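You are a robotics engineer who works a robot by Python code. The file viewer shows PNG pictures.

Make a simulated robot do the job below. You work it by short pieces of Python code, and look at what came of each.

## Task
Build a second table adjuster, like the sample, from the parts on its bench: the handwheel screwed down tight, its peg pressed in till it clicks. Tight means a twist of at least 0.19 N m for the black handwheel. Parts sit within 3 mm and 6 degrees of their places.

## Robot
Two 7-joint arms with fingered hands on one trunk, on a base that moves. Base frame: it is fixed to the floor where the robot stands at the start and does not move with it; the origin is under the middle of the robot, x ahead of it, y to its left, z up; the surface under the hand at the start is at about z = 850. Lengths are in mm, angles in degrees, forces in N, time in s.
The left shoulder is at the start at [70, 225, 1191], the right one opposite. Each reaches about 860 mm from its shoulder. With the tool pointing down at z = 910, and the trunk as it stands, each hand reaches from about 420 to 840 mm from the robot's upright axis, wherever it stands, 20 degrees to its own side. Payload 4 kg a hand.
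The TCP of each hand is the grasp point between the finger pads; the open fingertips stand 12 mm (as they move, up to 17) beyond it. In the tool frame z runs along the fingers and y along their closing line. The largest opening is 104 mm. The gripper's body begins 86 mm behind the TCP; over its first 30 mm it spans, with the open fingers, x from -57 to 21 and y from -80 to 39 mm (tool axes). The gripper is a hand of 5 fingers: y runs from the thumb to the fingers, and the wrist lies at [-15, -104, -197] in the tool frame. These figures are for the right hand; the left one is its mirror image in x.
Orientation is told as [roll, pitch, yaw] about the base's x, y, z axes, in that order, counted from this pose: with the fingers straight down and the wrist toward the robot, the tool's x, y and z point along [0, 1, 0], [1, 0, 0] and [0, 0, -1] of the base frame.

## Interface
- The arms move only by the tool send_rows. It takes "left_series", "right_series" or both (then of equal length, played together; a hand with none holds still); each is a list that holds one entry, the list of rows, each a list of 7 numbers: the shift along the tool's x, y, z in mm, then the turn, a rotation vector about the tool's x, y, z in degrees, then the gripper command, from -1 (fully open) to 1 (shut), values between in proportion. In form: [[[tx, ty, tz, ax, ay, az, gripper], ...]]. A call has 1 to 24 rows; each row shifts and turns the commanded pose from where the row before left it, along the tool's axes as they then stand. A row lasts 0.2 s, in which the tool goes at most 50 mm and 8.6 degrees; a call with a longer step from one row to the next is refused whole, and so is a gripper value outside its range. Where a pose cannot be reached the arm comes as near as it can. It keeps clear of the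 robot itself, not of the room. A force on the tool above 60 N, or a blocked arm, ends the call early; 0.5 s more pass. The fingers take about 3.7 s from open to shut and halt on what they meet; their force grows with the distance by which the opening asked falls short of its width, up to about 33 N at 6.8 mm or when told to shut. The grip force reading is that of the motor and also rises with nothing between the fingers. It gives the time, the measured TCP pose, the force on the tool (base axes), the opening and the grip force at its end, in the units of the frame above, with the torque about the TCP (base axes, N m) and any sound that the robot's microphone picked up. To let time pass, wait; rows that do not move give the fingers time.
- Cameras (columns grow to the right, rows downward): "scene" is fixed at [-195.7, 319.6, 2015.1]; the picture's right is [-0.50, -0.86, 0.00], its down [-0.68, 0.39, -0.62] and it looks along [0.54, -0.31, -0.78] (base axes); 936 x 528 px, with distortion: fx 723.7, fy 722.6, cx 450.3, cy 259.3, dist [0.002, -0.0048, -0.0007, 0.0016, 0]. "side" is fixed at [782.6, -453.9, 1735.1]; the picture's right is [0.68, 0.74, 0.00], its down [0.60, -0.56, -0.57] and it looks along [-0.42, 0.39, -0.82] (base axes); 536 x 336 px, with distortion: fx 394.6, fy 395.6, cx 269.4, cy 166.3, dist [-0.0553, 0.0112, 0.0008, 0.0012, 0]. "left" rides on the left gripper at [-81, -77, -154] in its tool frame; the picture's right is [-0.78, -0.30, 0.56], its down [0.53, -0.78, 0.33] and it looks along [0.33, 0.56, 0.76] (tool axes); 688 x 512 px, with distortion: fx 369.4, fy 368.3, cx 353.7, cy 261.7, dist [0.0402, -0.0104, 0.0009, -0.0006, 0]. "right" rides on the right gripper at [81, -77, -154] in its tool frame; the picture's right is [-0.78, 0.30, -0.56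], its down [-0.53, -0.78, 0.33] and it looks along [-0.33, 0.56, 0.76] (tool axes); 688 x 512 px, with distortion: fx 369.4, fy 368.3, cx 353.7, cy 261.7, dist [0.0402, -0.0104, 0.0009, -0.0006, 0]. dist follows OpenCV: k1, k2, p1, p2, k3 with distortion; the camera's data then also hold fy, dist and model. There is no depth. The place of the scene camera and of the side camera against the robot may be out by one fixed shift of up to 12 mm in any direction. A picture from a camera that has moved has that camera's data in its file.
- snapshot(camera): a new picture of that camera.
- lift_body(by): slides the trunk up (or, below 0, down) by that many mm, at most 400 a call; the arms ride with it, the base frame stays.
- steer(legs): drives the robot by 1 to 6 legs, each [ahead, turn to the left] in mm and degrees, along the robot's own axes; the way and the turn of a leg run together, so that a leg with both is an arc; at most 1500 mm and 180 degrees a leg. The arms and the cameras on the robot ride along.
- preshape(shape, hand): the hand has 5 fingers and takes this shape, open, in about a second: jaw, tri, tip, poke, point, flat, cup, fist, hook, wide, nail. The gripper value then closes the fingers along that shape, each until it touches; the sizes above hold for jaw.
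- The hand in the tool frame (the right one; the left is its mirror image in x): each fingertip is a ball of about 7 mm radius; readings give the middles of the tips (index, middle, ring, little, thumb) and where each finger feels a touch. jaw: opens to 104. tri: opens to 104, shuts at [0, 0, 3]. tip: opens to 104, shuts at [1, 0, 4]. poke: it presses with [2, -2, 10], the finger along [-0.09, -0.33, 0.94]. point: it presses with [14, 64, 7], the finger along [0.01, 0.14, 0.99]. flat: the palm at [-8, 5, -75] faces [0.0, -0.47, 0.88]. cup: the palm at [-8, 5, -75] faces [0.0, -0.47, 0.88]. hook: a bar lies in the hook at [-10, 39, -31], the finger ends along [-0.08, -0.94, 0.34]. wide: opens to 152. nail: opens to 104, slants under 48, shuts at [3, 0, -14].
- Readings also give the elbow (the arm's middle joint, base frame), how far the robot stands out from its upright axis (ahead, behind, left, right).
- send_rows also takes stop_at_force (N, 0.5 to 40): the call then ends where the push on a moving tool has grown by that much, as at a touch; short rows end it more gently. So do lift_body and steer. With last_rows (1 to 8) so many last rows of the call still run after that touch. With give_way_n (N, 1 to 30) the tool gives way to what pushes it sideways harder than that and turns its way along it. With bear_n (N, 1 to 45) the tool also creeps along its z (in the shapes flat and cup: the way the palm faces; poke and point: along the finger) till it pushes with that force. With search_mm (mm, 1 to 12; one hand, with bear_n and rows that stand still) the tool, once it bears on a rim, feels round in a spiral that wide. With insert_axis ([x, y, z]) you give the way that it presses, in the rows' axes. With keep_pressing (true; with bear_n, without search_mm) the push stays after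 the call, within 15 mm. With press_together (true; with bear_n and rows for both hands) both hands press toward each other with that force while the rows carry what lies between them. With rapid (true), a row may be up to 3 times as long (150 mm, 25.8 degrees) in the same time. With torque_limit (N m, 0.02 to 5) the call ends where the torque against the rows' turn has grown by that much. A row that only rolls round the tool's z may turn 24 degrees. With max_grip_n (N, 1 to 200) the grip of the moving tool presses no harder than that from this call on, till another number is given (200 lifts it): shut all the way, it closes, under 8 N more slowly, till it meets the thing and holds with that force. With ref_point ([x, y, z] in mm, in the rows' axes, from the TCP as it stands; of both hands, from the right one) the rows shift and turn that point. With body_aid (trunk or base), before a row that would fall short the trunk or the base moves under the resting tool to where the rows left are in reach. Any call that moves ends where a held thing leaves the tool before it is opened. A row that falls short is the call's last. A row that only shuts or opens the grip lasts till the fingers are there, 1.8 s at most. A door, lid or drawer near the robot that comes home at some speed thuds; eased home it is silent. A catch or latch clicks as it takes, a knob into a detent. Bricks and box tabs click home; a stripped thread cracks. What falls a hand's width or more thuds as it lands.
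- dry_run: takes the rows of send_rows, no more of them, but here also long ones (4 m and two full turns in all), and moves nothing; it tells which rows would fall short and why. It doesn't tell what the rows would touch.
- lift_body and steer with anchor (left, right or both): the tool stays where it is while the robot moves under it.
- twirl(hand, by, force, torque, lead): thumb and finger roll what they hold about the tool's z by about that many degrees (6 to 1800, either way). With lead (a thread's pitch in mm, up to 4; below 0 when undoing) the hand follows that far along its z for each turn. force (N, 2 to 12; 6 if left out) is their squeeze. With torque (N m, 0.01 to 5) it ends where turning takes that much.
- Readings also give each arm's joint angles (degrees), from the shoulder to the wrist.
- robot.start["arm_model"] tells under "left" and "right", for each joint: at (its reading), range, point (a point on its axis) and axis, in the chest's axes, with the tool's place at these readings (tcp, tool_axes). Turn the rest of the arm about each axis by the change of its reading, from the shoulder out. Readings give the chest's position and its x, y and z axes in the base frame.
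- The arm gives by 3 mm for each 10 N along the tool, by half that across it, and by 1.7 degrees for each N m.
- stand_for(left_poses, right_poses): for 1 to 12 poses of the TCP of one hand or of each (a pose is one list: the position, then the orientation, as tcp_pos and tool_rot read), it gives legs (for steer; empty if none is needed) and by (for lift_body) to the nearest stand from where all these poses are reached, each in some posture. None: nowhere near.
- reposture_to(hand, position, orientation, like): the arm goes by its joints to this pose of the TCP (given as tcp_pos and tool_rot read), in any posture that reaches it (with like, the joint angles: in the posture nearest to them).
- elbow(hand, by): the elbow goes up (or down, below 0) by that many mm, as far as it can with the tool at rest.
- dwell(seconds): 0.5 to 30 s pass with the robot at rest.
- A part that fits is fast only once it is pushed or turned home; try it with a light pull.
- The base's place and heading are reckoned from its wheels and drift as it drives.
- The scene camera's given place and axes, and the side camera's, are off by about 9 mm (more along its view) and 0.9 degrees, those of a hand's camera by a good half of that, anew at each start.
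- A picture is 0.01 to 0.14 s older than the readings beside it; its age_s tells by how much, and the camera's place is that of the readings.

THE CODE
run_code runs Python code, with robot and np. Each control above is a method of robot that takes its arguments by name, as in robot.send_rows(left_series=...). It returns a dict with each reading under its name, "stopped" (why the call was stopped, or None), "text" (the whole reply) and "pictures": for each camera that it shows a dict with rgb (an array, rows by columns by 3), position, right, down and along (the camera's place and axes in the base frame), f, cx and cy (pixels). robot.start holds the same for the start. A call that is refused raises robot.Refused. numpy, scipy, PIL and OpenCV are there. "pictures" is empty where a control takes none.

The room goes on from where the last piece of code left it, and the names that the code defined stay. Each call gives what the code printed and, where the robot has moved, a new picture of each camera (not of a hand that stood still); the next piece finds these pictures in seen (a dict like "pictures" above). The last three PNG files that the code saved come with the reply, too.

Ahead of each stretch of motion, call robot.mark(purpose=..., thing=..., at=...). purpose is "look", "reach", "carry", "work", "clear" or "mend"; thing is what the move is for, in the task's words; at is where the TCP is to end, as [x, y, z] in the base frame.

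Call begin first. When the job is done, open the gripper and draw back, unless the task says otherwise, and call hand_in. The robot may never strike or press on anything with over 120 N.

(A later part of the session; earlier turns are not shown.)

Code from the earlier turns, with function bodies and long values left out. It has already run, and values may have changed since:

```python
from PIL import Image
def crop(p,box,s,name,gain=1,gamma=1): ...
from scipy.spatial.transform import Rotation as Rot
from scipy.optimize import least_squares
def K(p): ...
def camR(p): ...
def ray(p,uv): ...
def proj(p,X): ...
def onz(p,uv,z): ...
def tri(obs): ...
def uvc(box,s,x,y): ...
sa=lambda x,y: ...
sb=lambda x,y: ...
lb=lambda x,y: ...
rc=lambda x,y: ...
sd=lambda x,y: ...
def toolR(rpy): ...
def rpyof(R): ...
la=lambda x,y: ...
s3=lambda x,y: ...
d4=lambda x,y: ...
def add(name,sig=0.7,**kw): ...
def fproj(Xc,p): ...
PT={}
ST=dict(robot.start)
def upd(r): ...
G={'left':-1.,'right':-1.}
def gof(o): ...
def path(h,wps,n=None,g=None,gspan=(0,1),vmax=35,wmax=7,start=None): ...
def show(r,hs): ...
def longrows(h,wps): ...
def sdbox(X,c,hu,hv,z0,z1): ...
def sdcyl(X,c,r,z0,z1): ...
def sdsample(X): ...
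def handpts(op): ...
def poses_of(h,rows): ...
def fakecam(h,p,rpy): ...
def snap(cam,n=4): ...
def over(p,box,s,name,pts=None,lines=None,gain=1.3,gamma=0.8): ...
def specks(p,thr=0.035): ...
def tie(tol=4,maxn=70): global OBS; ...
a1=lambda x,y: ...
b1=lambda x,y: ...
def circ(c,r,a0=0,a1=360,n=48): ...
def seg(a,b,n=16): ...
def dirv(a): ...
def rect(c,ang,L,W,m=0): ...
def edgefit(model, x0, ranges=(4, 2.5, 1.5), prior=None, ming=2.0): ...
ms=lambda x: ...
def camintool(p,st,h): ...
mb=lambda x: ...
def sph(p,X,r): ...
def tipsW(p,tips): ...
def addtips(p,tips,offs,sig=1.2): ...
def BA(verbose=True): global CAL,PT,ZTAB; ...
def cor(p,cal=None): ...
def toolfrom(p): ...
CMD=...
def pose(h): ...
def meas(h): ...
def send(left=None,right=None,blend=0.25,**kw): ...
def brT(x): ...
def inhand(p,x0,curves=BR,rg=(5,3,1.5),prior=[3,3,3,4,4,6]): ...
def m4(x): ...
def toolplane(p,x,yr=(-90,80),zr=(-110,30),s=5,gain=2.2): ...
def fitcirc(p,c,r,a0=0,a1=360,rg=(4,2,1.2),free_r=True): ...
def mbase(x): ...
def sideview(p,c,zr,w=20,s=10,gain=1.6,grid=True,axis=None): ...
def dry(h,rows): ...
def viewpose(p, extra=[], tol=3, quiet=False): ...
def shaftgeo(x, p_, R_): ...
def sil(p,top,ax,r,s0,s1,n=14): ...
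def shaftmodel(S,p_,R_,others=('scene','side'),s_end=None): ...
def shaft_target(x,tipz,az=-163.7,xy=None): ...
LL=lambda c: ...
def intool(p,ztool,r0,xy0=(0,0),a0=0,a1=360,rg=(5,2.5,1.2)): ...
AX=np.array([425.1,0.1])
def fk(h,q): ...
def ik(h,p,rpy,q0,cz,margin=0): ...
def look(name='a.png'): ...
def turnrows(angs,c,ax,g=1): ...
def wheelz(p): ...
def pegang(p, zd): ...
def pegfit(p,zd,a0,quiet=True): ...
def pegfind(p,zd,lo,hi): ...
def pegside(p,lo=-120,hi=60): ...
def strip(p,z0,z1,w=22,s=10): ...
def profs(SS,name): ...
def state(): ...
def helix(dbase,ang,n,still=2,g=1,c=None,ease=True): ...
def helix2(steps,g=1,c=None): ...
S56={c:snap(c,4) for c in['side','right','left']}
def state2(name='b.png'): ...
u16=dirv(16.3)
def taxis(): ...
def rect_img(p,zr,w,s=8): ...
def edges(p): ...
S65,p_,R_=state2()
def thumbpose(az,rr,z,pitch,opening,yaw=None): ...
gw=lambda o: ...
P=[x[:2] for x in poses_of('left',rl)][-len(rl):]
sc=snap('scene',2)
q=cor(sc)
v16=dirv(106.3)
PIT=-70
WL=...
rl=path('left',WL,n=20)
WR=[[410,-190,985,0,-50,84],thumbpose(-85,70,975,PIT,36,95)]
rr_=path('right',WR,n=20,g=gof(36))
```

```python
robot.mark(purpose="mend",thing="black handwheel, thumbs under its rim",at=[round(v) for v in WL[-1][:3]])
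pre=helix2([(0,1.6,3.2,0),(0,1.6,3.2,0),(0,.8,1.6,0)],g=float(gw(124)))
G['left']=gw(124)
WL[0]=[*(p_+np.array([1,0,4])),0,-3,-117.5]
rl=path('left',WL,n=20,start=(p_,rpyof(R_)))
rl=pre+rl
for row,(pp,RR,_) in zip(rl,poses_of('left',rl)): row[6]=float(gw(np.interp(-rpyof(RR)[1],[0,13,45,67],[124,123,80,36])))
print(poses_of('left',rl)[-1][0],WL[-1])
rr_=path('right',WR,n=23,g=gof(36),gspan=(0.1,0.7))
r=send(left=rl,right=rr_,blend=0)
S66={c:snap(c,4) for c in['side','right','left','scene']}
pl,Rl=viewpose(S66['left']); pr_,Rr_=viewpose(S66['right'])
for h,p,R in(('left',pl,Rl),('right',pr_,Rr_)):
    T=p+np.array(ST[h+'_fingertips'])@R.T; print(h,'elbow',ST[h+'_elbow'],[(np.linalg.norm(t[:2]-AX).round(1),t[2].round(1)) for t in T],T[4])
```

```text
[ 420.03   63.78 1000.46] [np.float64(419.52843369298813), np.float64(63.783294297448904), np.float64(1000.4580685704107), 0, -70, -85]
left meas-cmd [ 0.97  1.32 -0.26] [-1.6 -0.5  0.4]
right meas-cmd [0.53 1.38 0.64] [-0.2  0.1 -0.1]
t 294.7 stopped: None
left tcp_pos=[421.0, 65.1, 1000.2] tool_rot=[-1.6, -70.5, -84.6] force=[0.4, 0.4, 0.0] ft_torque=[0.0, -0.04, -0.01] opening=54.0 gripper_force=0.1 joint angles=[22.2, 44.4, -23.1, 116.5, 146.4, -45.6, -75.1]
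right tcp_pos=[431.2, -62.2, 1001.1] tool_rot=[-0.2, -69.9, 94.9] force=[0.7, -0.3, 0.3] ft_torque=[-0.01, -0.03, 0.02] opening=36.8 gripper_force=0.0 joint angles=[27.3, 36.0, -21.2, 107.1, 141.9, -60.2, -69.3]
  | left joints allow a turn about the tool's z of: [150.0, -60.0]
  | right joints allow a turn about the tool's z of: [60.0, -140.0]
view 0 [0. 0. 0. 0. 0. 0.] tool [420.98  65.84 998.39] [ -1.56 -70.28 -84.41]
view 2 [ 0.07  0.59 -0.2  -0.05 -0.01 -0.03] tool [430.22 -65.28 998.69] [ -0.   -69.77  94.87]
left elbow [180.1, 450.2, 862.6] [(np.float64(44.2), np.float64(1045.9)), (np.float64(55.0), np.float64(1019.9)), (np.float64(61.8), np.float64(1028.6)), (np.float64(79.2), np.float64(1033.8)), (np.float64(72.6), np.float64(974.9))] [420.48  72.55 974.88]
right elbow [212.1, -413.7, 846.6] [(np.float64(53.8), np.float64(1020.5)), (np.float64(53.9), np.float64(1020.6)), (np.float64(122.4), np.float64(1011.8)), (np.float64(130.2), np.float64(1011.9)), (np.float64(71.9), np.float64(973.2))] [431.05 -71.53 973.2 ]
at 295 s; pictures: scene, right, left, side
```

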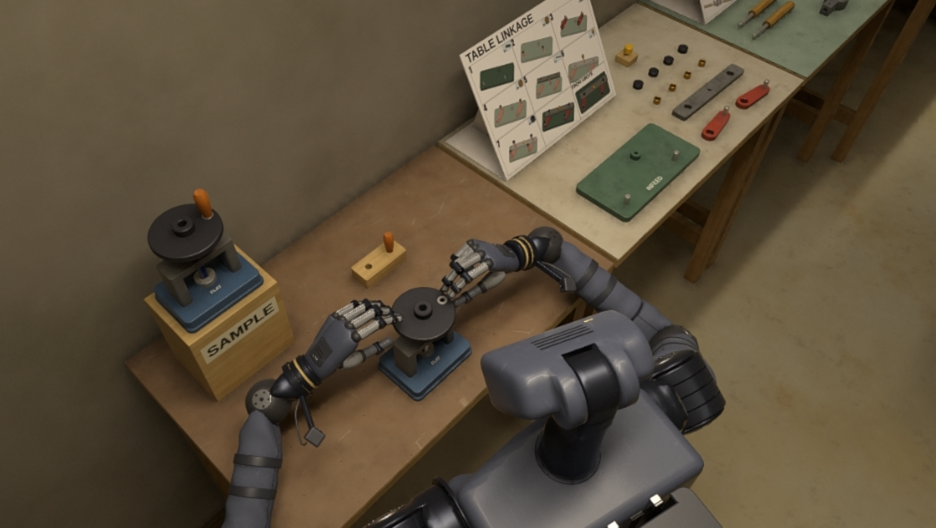

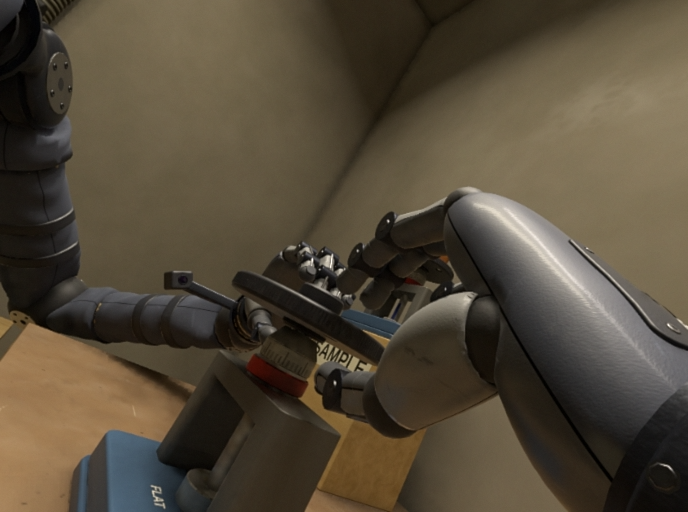

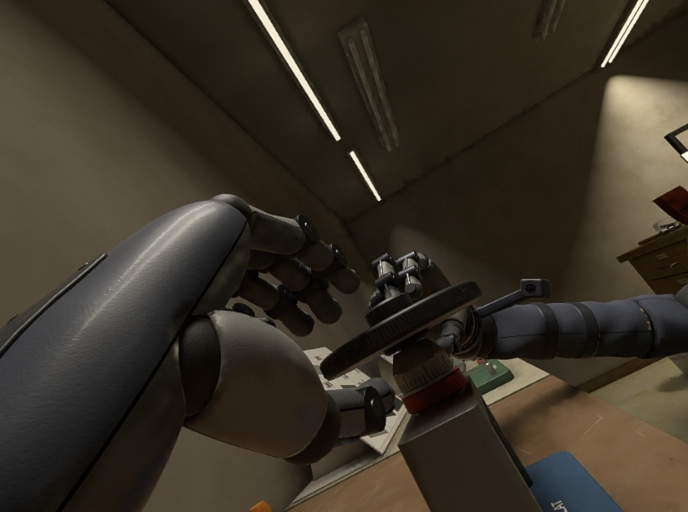

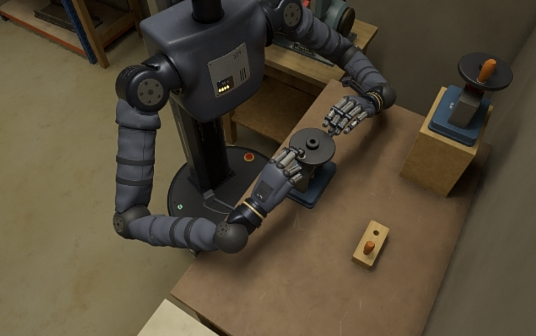

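```python
robot.mark(purpose="mend",thing="lift the wedged spindle by the handwheel",at=[422,41,1014])
CMD['left']=(pl,rpyof(Rl)); CMD['right']=(pr_,rpyof(Rr_))
def shiftrows(h,steps):
    R=toolR(CMD[h][1]); return [[*map(float,R.T@np.array(s,float)),0.,0.,0.,float(G[h])] for s in steps]
prof=[(2,0),(6,0),(8,.3),(6,.7),(2.5,1.5),(.5,2.5),(0,3),(0,2.5),(0,2),(0,1.5),(0,1),(0,0),(0,0)]
L=shiftrows('left',[-dirv(95)*a+[0,0,b] for a,b in prof]); Rr=shiftrows('right',[-dirv(-85)*a+[0,0,b*1.1] for a,b in prof])
r=send(left=L,right=Rr,blend=0,max_grip_n=200)
def both(name='b.png'):
    S={c:snap(c,3) for c in['right','left']}
    Image.fromarray(np.hstack([sideview(S[c],PT['sh2'],(870,1070),80,5,gain=2.2) for c in('right','left')])).save(name); print(ST['left_fingertips'][4],ST['right_fingertips'][4]); return S
S67=both()
```

```text
left meas-cmd [ 0.44 -1.83  1.91] [-0.24 -0.12  0.31]
right meas-cmd [-0.54  1.77 -0.09] [ 0.6  -0.23  0.03]
t 298.4 stopped: None
left tcp_pos=[423.6, 39.1, 1015.3] tool_rot=[-1.8, -70.4, -84.1] force=[-1.2, 0.5, -5.5] ft_torque=[-0.03, 0.05, 0.01] opening=37.9 gripper_force=0.1 joint angles=[25.1, 40.2, -24.4, 117.5, 139.6, -42.9, -68.8]
right tcp_pos=[427.5, -38.6, 1015.1] tool_rot=[0.6, -70.0, 94.9] force=[-2.3, -0.6, -8.4] ft_torque=[0.09, 0.05, 0.0] opening=38.8 gripper_force=0.2 joint angles=[29.9, 33.9, -23.6, 108.9, 139.2, -56.7, -66.1]
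  | left_mean force: [-1.24, -0.67, -3.79]
  | left_touch: [-, -, -, -, [0.5, -24.9, -3.1]]
  | right_mean force: [-1.93, -0.67, -5.77]
  | right_touch: [-, -, -, -, [0.6, -25.5, -3.7]]
  | left joints allow a turn about the tool's z of: [160.0, -60.0]
  | right joints allow a turn about the tool's z of: [50.0, -140.0]
  | the left forearm leant on something, up to 37 N
  | hardest press of base, trunk or arm so far: 35 N
[-0.1, -29.4, 3.5] [-0.3, -30.3, 2.5]
at 298 s; hardest press of base, trunk or arm so far: 35 N; pictures: scene, right, left, side, b.png
```

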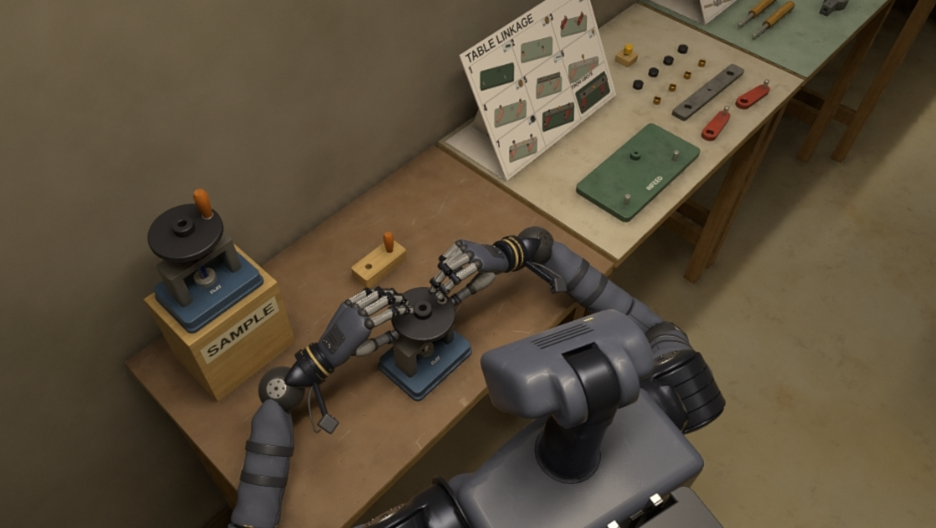

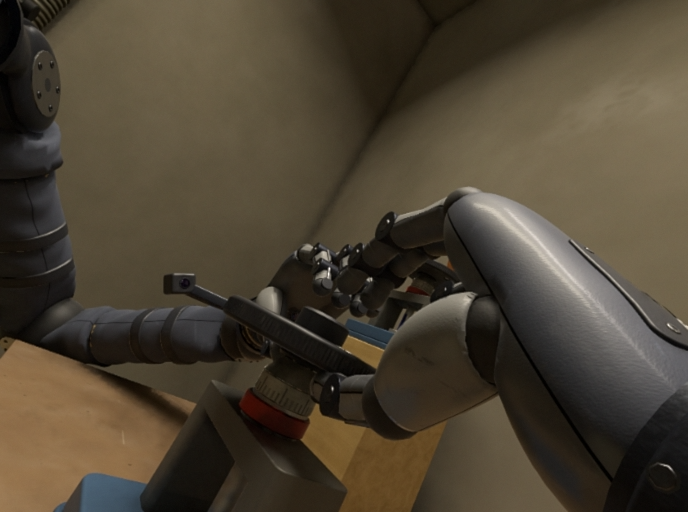

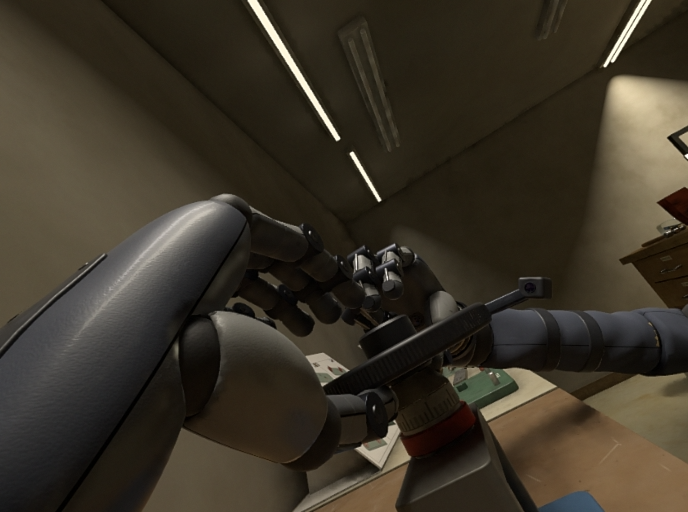

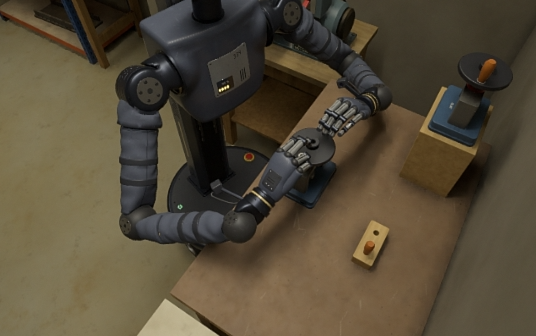

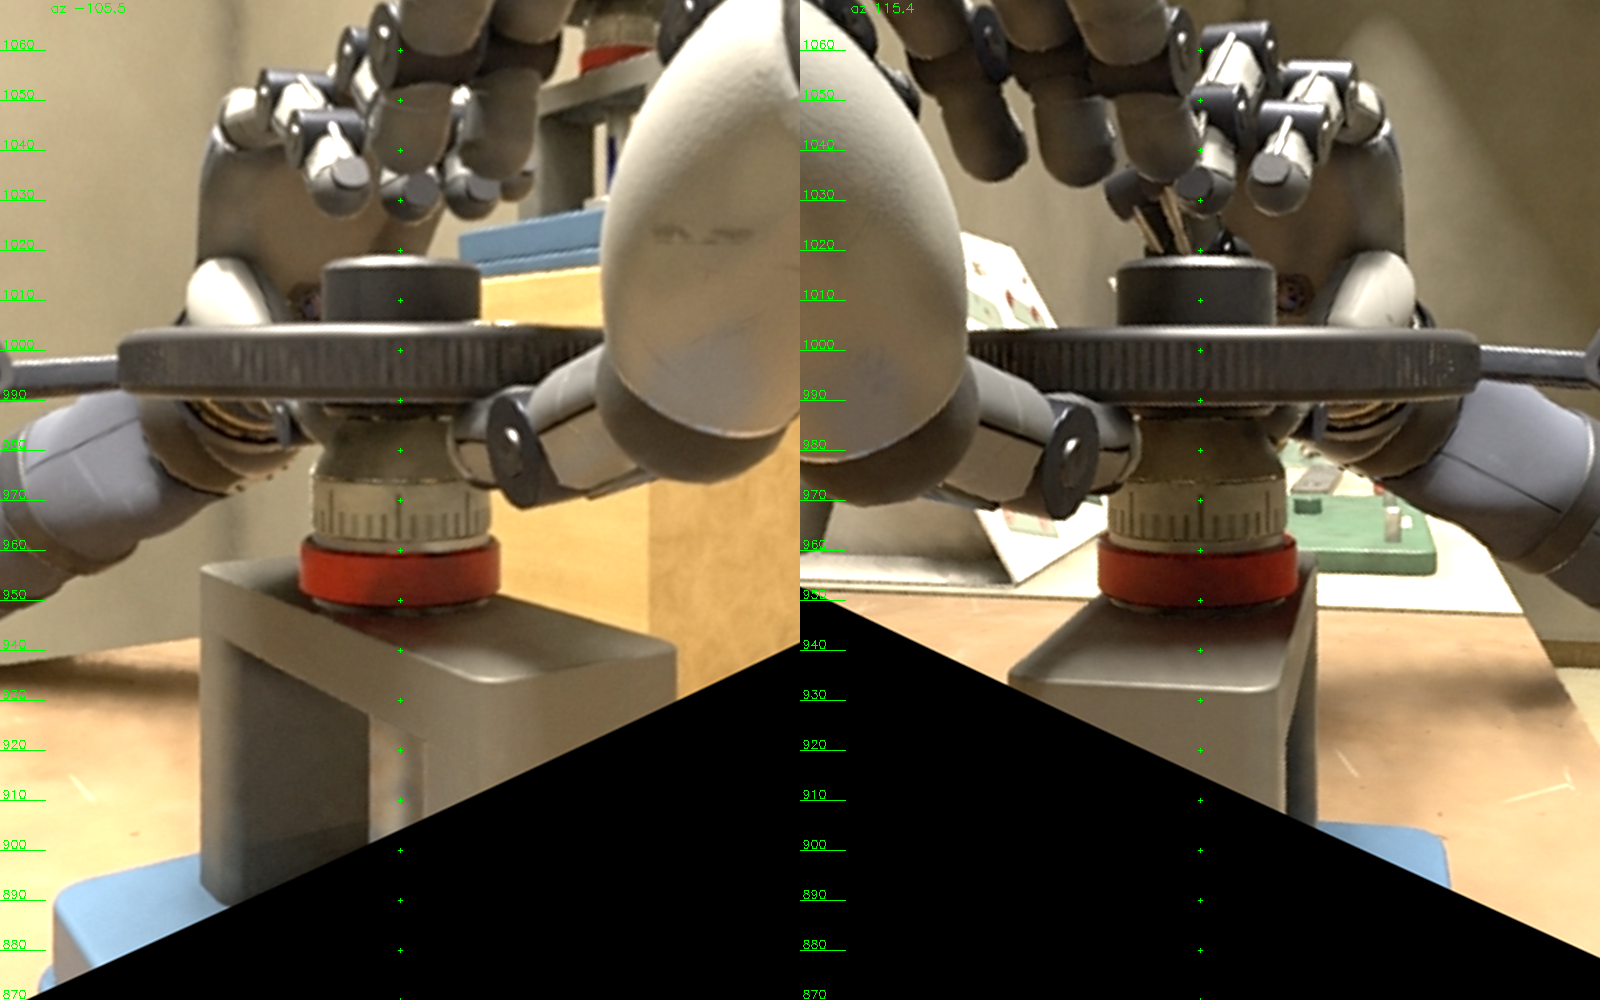

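```python
print(r['text'])
q=cor(S66['right']); X=onz(q,(18,321),ZTAB); print('corner',X,X@u16,X@v16)
q=cor(S66['side']); X=onz(q,(334,79),ZTAB); print('corner',X,X@u16,X@v16)
def foreclear(h,qq=None):
    qq=np.array(ST[h+'_joint angles'],float) if qq is None else qq
    pts=fk(h,qq)[2]+[0,0,ST['chest position'][2]]; el,wr=pts[3],pts[5]
    L=el+(wr-el)*np.linspace(0,1,30)[:,None]; du=np.maximum(0,285-L@u16); dv=np.maximum(0,L@v16-292); d=np.sqrt(du**2+dv**2+np.maximum(0,L[:,2]-848.5)**2)
    return d.min().round(0),d.argmin(),el.round(0)
print(foreclear('left'),foreclear('right'),foreclear('left',np.array([22.2,44.4,-23.1,116.5,146.4,-45.6,-75.1])))
```

```text
clock: 298.4
left_tcp_pos: [423.6, 39.1, 1015.3]
left_tool_rot: [-1.8, -70.4, -84.1]
left_force: [-1.2, 0.5, -5.5]
left_mean force: [-1.24, -0.67, -3.79]
left_ft_torque: [-0.03, 0.05, 0.01]
left_opening: 37.9
left_gripper_force: 0.1
left_shape: wide
left_fingertips: [[-5.4, 25.1, 4.3], [11.0, 24.7, 2.7], [27.6, 25.6, 0.4], [41.3, 28.3, -12.0], [-0.1, -29.4, 3.5]]
left_touch: [-, -, -, -, [0.5, -24.9, -3.1]]
left_joint angles: [25.1, 40.2, -24.4, 117.5, 139.6, -42.9, -68.8]
left_elbow: [196.5, 432.6, 853.1]
right_tcp_pos: [427.5, -38.6, 1015.1]
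right_tool_rot: [0.6, -70.0, 94.9]
right_force: [-2.3, -0.6, -8.4]
right_mean force: [-1.93, -0.67, -5.77]
right_ft_torque: [0.09, 0.05, 0.0]
right_opening: 38.8
right_gripper_force: 0.2
right_shape: tri
right_fingertips: [[8.7, 24.8, 4.3], [-9.5, 24.9, 4.1], [-24.7, -6.5, -55.6], [-36.1, -8.2, -60.6], [-0.3, -30.3, 2.5]]
right_touch: [-, -, -, -, [0.6, -25.5, -3.7]]
right_joint angles: [29.9, 33.9, -23.6, 108.9, 139.2, -56.7, -66.1]
right_elbow: [226.3, -400.5, 845.7]
left joints allow a turn about the tool's z of: [160.0, -60.0]
right joints allow a turn about the tool's z of: [50.0, -140.0]
the left forearm leant on something, up to 37 N
trunk travel left (down, up): [-574.0, 366.0]
robot x, y, heading: [-0.4, 3.3, -0.1]
stands out: [516.0, 270.0, 511.0, 481.0]
chest position: [1.0, -0.2, 1079.7]
chest axes: [[1.0, 0.0002, -0.0006], [-0.0002, 1.0, 0.0003], [0.0006, -0.0003, 1.0]]
hardest press of base, trunk or arm so far: 35 N
corner [195.82 325.87 848.53] 279.40826667360506 257.8140907933663
corner [211.89 343.35 848.53] 299.73946567801914 270.0797923330216
(np.float64(38.0), np.int64(6), array([195., 432., 854.])) (np.float64(83.0), np.int64(16), array([ 224., -402.,  848.])) (np.float64(52.0), np.int64(9), array([178., 450., 863.]))
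at 298 s; hardest press of base, trunk or arm so far: 35 N; pictures: none, as the robot has not moved
```

```python
def ik5(h,p,rpy,cz,j5):
    q0=np.array(ST[h+'_joint angles'],float); Rt=toolR(rpy); pt=np.array(p)-[0,0,cz]
    def f(q):
        a,R,_=fk(h,q); return np.r_[a-pt,3*np.degrees(Rot.from_matrix(R@Rt.T).as_rotvec()),q[4]-j5]
    s=least_squares(f,q0); pts=fk(h,s.x)[2]+[0,0,cz]; el,wr=pts[3],pts[5]
    L=el+(wr-el)*np.linspace(0,1,30)[:,None]; du=np.maximum(0,290-L@u16); dv=np.maximum(0,L@v16-272); d=np.sqrt(du**2+dv**2+np.maximum(0,L[:,2]-848.5)**2)
    return s.x.round(0),el.round(0),d.min().round(0),round(s.cost,2)
print('now',ik5('left',[423.6,39,1015],[-1.8,-70.4,-84],1080,139.6)); print('before',ik5('left',[421,65,1000],[-1.6,-70.5,-84.6],1080,146.4)); print('mid',ik5('left',[423,41,1003],[-1.6,-70.5,-84.6],1080,141))
for cz in(1080,1125,1160,1190):
    for nm,p,rp in(('up',[423.6,39,1060],[-1.8,-70.4,-84]),('down',[423.6,39,1030],[-1.8,-70.4,-84]),('out',[421,65,1030],[0,-70,-85]),('turn',[421,65,1060],[0,-50,-85]),('turn2',[421,40,1075],[0,-25,-85])):
        print(cz,nm,ik5('left',p,rp,cz,136)[1:],ik5('left',p,rp,cz,125)[1:])
```

```text
now (array([ 25.,  40., -25., 117., 140., -43., -69.]), array([196., 432., 855.]), np.float64(49.0), np.float64(0.0))
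before (array([ 22.,  44., -23., 116., 146., -46., -75.]), array([178., 449., 862.]), np.float64(58.0), np.float64(0.0))
mid (array([ 24.,  40., -25., 116., 141., -44., -72.]), array([191., 432., 852.]), np.float64(44.0), np.float64(0.0))
1080 up (array([217., 432., 869.]), np.float64(64.0), np.float64(0.0)) (array([216., 395., 838.]), np.float64(26.0), np.float64(0.0))
1080 down (array([202., 425., 853.]), np.float64(47.0), np.float64(0.0)) (array([199., 386., 822.]), np.float64(11.0), np.float64(0.0))
1080 out (array([186., 430., 848.]), np.float64(53.0), np.float64(0.0)) (array([187., 387., 816.]), np.float64(14.0), np.float64(0.0))
1080 turn (array([229., 498., 983.]), np.float64(183.0), np.float64(0.0)) (array([237., 474., 940.]), np.float64(143.0), np.float64(0.0))
1080 turn2 (array([ 267.,  482., 1149.]), np.float64(318.0), np.float64(0.0)) (array([ 283.,  476., 1104.]), np.float64(276.0), np.float64(0.0))
1125 up (array([195., 422., 890.]), np.float64(77.0), np.float64(0.0)) (array([190., 382., 860.]), np.float64(36.0), np.float64(0.0))
1125 down (array([180., 414., 877.]), np.float64(62.0), np.float64(0.0)) (array([174., 372., 848.]), np.float64(23.0), np.float64(0.0))
1125 out (array([165., 419., 875.]), np.float64(67.0), np.float64(0.0)) (array([162., 373., 844.]), np.float64(25.0), np.float64(0.0))
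1125 turn (array([ 215.,  498., 1007.]), np.float64(200.0), np.float64(0.0)) (array([217., 474., 964.]), np.float64(162.0), np.float64(0.0))
1125 turn2 (array([ 264.,  486., 1187.]), np.float64(346.0), np.float64(0.0)) (array([ 274.,  484., 1143.]), np.float64(313.0), np.float64(0.0))
1160 up (array([178., 413., 910.]), np.float64(90.0), np.float64(0.0)) (array([171., 371., 881.]), np.float64(49.0), np.float64(0.0))
1160 down (array([165., 405., 900.]), np.float64(76.0), np.float64(0.0)) (array([156., 361., 871.]), np.float64(41.0), np.float64(0.0))
1160 out (array([150., 410., 898.]), np.float64(81.0), np.float64(0.0)) (array([145., 362., 869.]), np.float64(44.0), np.float64(0.0))
1160 turn (array([ 205.,  496., 1026.]), np.float64(213.0), np.float64(0.0)) (array([202., 472., 984.]), np.float64(177.0), np.float64(0.0))
1160 turn2 (array([ 264.,  487., 1215.]), np.float64(361.0), np.float64(0.0)) (array([ 270.,  488., 1174.]), np.float64(338.0), np.float64(0.0))
1190 up (array([165., 405., 930.]), np.float64(103.0), np.float64(0.0)) (array([156., 361., 901.]), np.float64(68.0), np.float64(0.0))
1190 down (array([154., 397., 920.]), np.float64(90.0), np.float64(0.0)) (array([144., 352., 894.]), np.float64(63.0), np.float64(0.0))
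1190 out (array([140., 403., 920.]), np.float64(95.0), np.float64(0.0)) (array([133., 354., 892.]), np.float64(65.0), np.float64(0.0))
1190 turn (array([ 196.,  493., 1043.]), np.float64(223.0), np.float64(0.0)) (array([ 190.,  468., 1001.]), np.float64(190.0), np.float64(0.0))
1190 turn2 (array([ 266.,  487., 1238.]), np.float64(361.0), np.float64(0.0)) (array([ 268.,  489., 1200.]), np.float64(355.0), np.float64(0.0))
at 298 s; hardest press of base, trunk or arm so far: 35 N; pictures: none, as the robot has not moved
```

```python
robot.mark(purpose="mend",thing="left forearm clear of the bench",at=[423,39,1015])
r=upd(robot.lift_body(by=105,anchor='both')); show(r,['left','right']); print(ST['left_elbow'],ST['right_elbow'],ST['chest position'])
def foreclear(h):
    qq=np.array(ST[h+'_joint angles'],float); pts=fk(h,qq)[2]+[0,0,ST['chest position'][2]]; el,wr=pts[3],pts[5]
    L=el+(wr-el)*np.linspace(0,1,30)[:,None]; du=np.maximum(0,290-L@u16); dv=np.maximum(0,L@v16-272); d=np.sqrt(du**2+dv**2+np.maximum(0,L[:,2]-848.5)**2)
    return (d.min()-46).round(0)
print('forearm gaps',foreclear('left'),foreclear('right'))
S68=both()
print(ik5('left',[423.6,39,997],[-1.8,-70.4,-84],1185,136),ik5('left',[423.6,39,997],[-1.8,-66,-84],1185,136))
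```

```text
t 300.5 stopped: None
left tcp_pos=[422.8, 39.2, 1012.1] tool_rot=[-2.1, -70.4, -84.0] force=[-2.0, 0.1, -9.0] ft_torque=[-0.08, -0.01, 0.06] opening=36.7 gripper_force=0.1 joint angles=[13.9, 35.1, -24.5, 108.4, 140.3, -52.5, -85.1]
right tcp_pos=[428.4, -37.9, 1013.0] tool_rot=[0.7, -70.1, 94.8] force=[-1.5, -1.1, -12.2] ft_torque=[0.12, 0.09, 0.0] opening=37.8 gripper_force=0.0 joint angles=[20.3, 30.9, -24.9, 100.2, 139.3, -64.9, -81.4]
  | left_touch: [-, -, -, -, [-0.2, -21.9, -0.7]]
  | right_touch: [-, -, -, -, [-0.1, -24.7, -2.2]]
  | hardest press of base, trunk or arm so far: 35 N
[154.8, 407.4, 921.7] [186.8, -387.7, 921.2] [1.3, 0.3, 1183.8]
forearm gaps 45.0 70.0
[0.1, -26.1, 2.9] [0.0, -27.0, 2.8]
(array([ 11.,  31., -21., 106., 136., -56., -84.]), array([145., 389., 908.]), np.float64(74.0), np.float64(0.0)) (array([ 14.,  36., -25., 108., 136., -52., -83.]), array([155., 412., 926.]), np.float64(95.0), np.float64(0.0))
at 301 s; hardest press of base, trunk or arm so far: 35 N; pictures: scene, side, b.png
```

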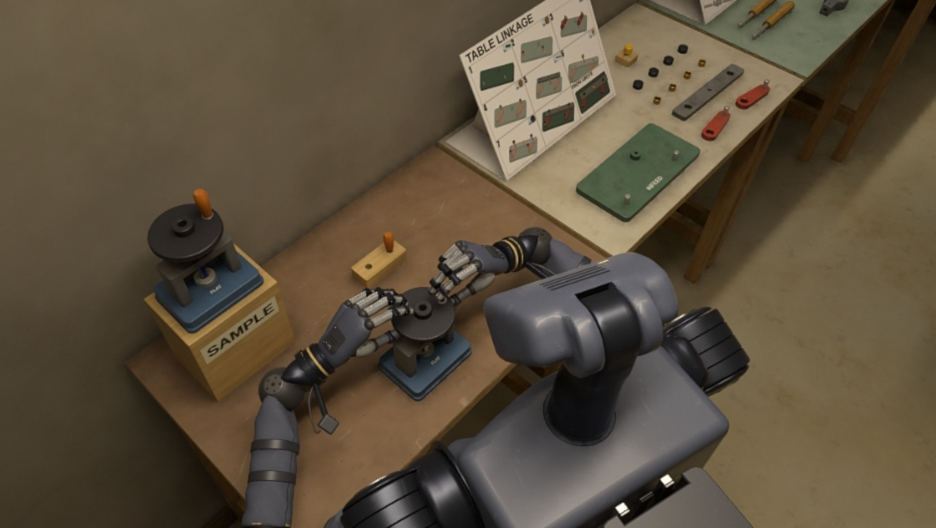

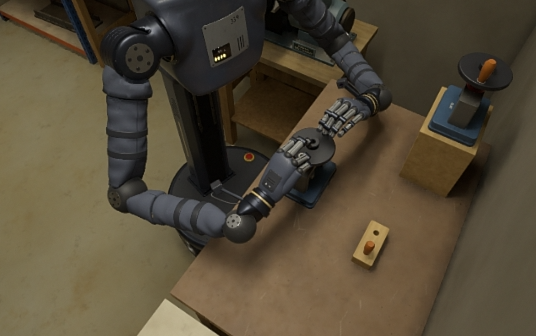

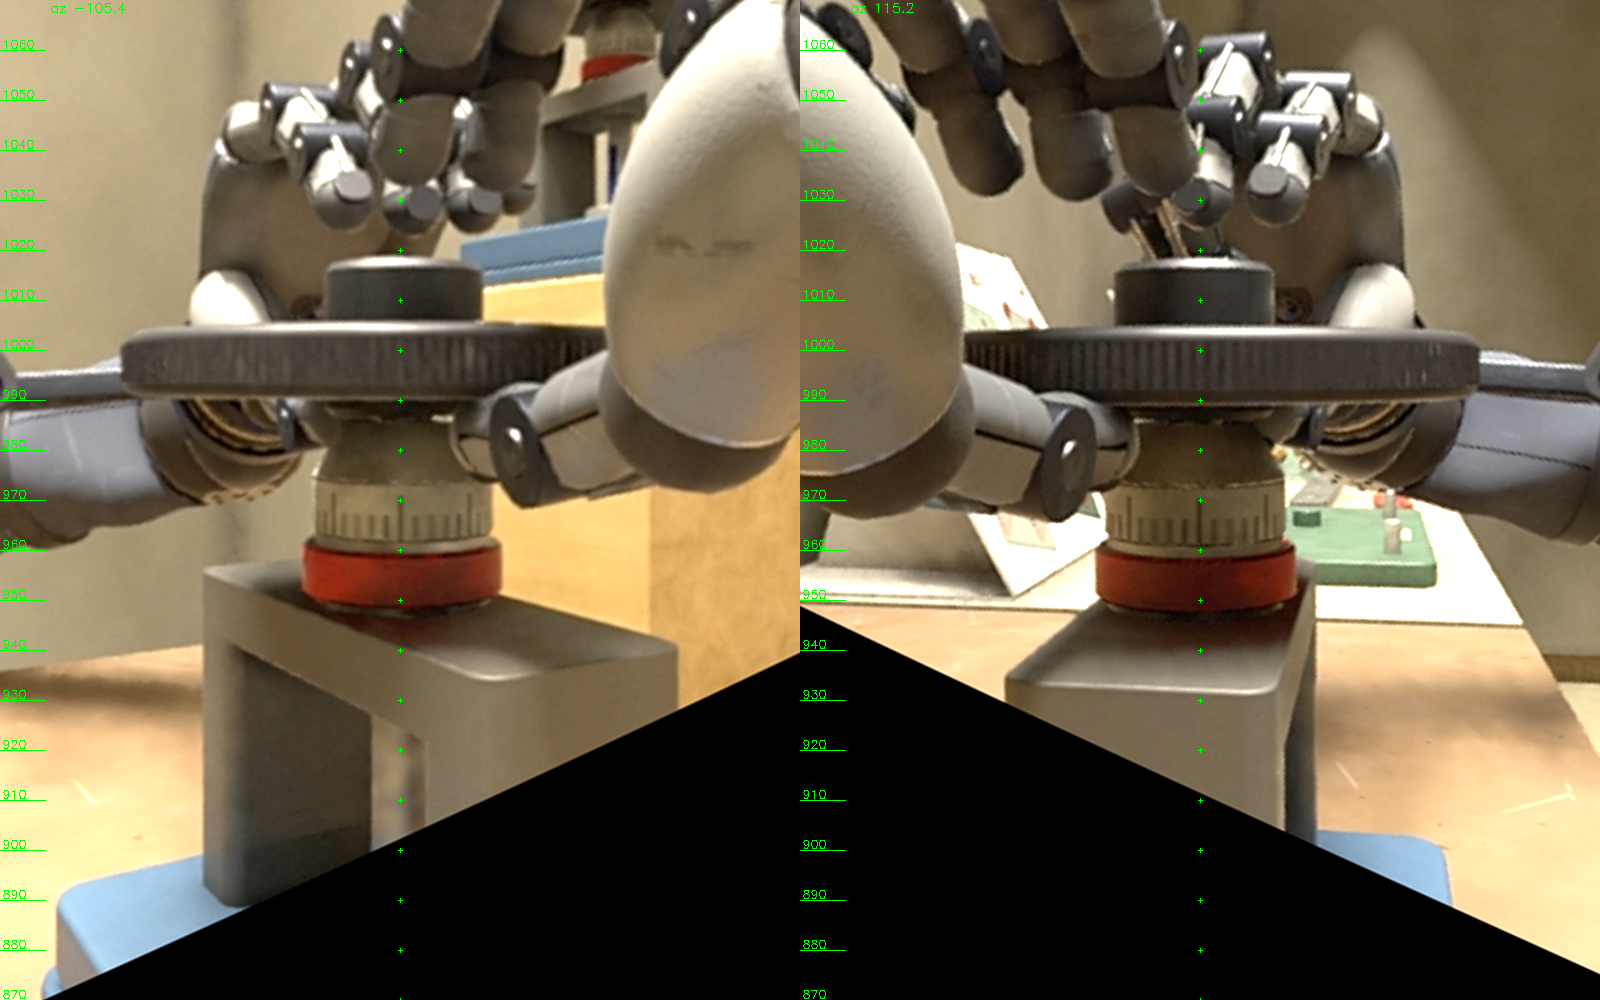

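```python
robot.mark(purpose="mend",thing="lift the wedged spindle by the handwheel",at=[423,39,1030])
for h in('left','right'): CMD[h]=meas(h)
prof=[1,1.5,2,2,2,2,2,2,2,1.5,1,0,0]
L=shiftrows('left',[[-.04*b,0,b*1.07] for b in prof]); Rr=shiftrows('right',[[-.04*b,0,b] for b in prof])
r=send(left=L,right=Rr,blend=0); print('forearm gaps',foreclear('left'),foreclear('right'))
S69=both()
```

```text
left meas-cmd [ 3.96 -0.7  -2.73] [-0.2 -0.2  0.2]
right meas-cmd [ 2.76  0.2  -2.9 ] [-0.4 -0.1  0.1]
t 303.5 stopped: None
left tcp_pos=[426.0, 38.5, 1029.7] tool_rot=[-2.3, -70.6, -83.8] force=[0.1, 2.0, -24.3] ft_torque=[-0.24, 0.0, 0.01] opening=36.8 gripper_force=0.1 joint angles=[15.3, 35.6, -24.1, 110.4, 139.9, -50.8, -82.2]
right tcp_pos=[430.4, -37.7, 1029.1] tool_rot=[0.3, -70.2, 94.9] force=[0.4, -0.7, -24.7] ft_torque=[0.17, 0.03, -0.05] opening=36.2 gripper_force=0.0 joint angles=[21.2, 31.2, -24.3, 102.2, 139.0, -63.5, -79.1]
  | left_mean force: [0.12, 1.69, -23.64]
  | left_touch: [-, -, -, -, [0.1, -26.0, -2.9]]
  | right_mean force: [0.0, -1.34, -24.56]
  | right_touch: [-, -, -, -, [0.5, -25.4, -3.4]]
  | left joints allow a turn about the tool's z of: [140.0, -80.0]
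  | right joints allow a turn about the tool's z of: [60.0, -130.0]
  | hardest press of base, trunk or arm so far: 35 N
forearm gaps 51.0 81.0
[-0.1, -28.6, 3.2] [0.2, -28.0, 2.4]
at 304 s; hardest press of base, trunk or arm so far: 35 N; pictures: scene, right, left, side, b.png
```

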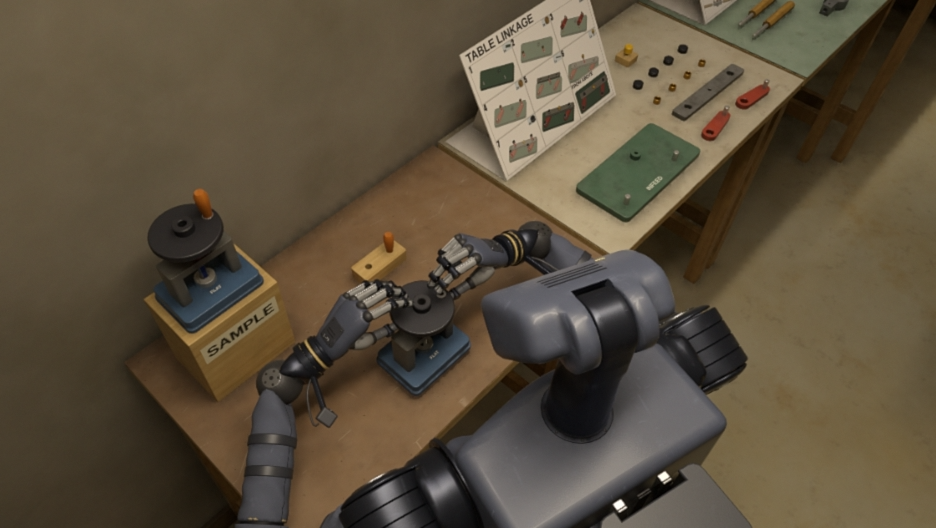

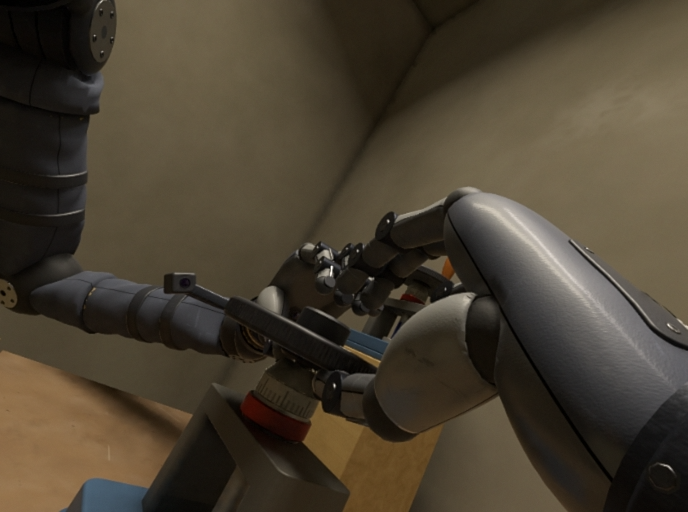

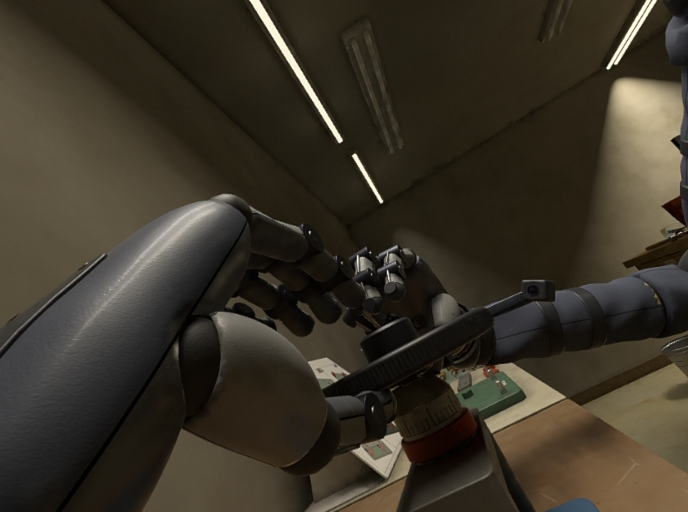

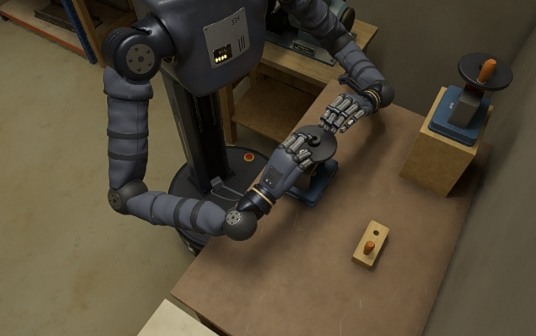

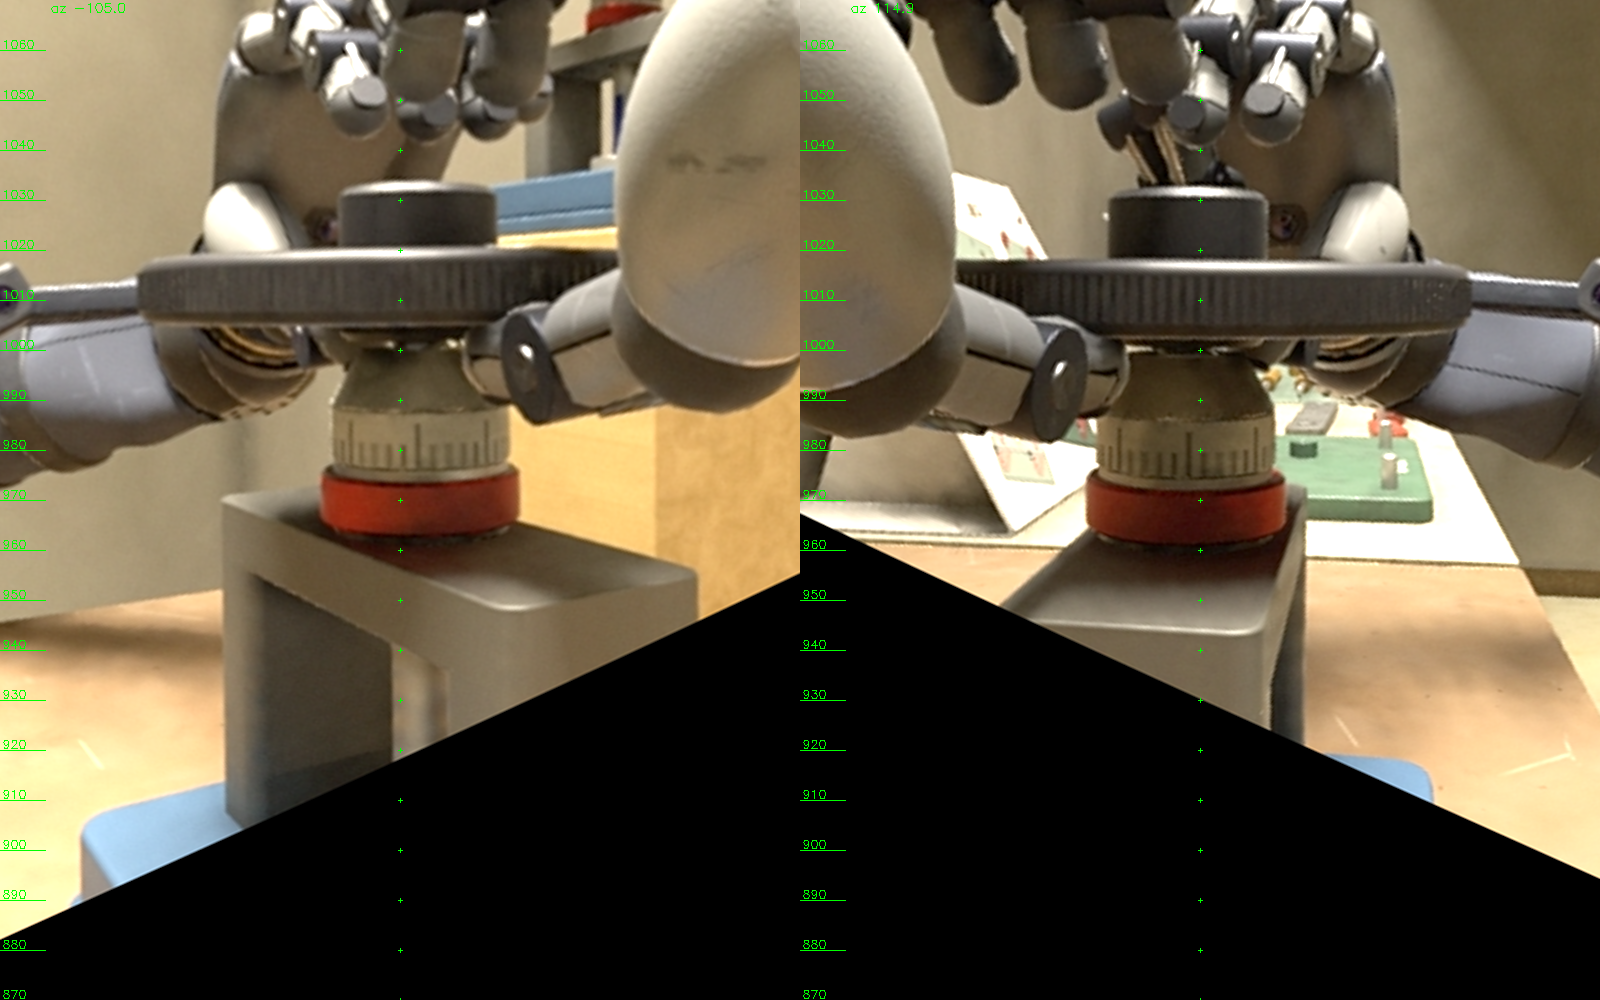

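```python
robot.mark(purpose="mend",thing="set the adjuster's base down again",at=[423,39,1015])
prof=[1,2,2.5,2.5,2,1.6,1.2,.9,.6,.4,0,0]
k=2.5/sum(prof)
L=shiftrows('left',[[-k*b,0,-b] for b in prof]); Rr=shiftrows('right',[[-k*b,0,-b] for b in prof])
r=send(left=L,right=Rr,blend=0); print('forearm gaps',foreclear('left'),foreclear('right'))
S70=both(); S70['side']=snap('side',4); S70['scene']=snap('scene',4)
Image.fromarray(np.hstack([crop(S['scene'],(365,280,485,410),6,'c.png',2,.8) for S in (S66,S70)])).save('c.png')
```

```text
left meas-cmd [ 3.26  0.6  -1.13] [-0.1 -0.2  0.1]
right meas-cmd [ 3.46 -0.1  -1.  ] [-0.5 -0.1  0.2]
t 306.2 stopped: None
left tcp_pos=[422.8, 39.8, 1016.6] tool_rot=[-2.2, -70.6, -83.9] force=[1.1, 1.9, -18.6] ft_torque=[-0.14, -0.07, -0.02] opening=35.9 gripper_force=0.2 joint angles=[13.5, 35.0, -23.7, 109.3, 139.7, -52.4, -84.2]
right tcp_pos=[428.6, -38.0, 1016.3] tool_rot=[0.2, -70.2, 95.0] force=[1.5, -0.6, -18.2] ft_torque=[0.15, 0.0, 0.02] opening=36.5 gripper_force=0.0 joint angles=[20.0, 30.6, -24.3, 101.1, 138.7, -64.6, -80.7]
  | left_mean force: [1.53, 2.18, -19.0]
  | left_touch: [-, -, -, -, [0.8, -25.3, -2.0]]
  | right_mean force: [1.22, -0.38, -19.54]
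  | right_touch: [-, -, -, -, [-1.9, -25.0, -1.4]]
  | left joints allow a turn about the tool's z of: [140.0, -80.0]
  | right joints allow a turn about the tool's z of: [60.0, -130.0]
  | hardest press of base, trunk or arm so far: 35 N
forearm gaps 45.0 72.0
[1.0, -27.8, 2.8] [-1.8, -27.4, 3.2]
at 306 s; hardest press of base, trunk or arm so far: 35 N; pictures: scene, right, left, side, b.png, c.png
```

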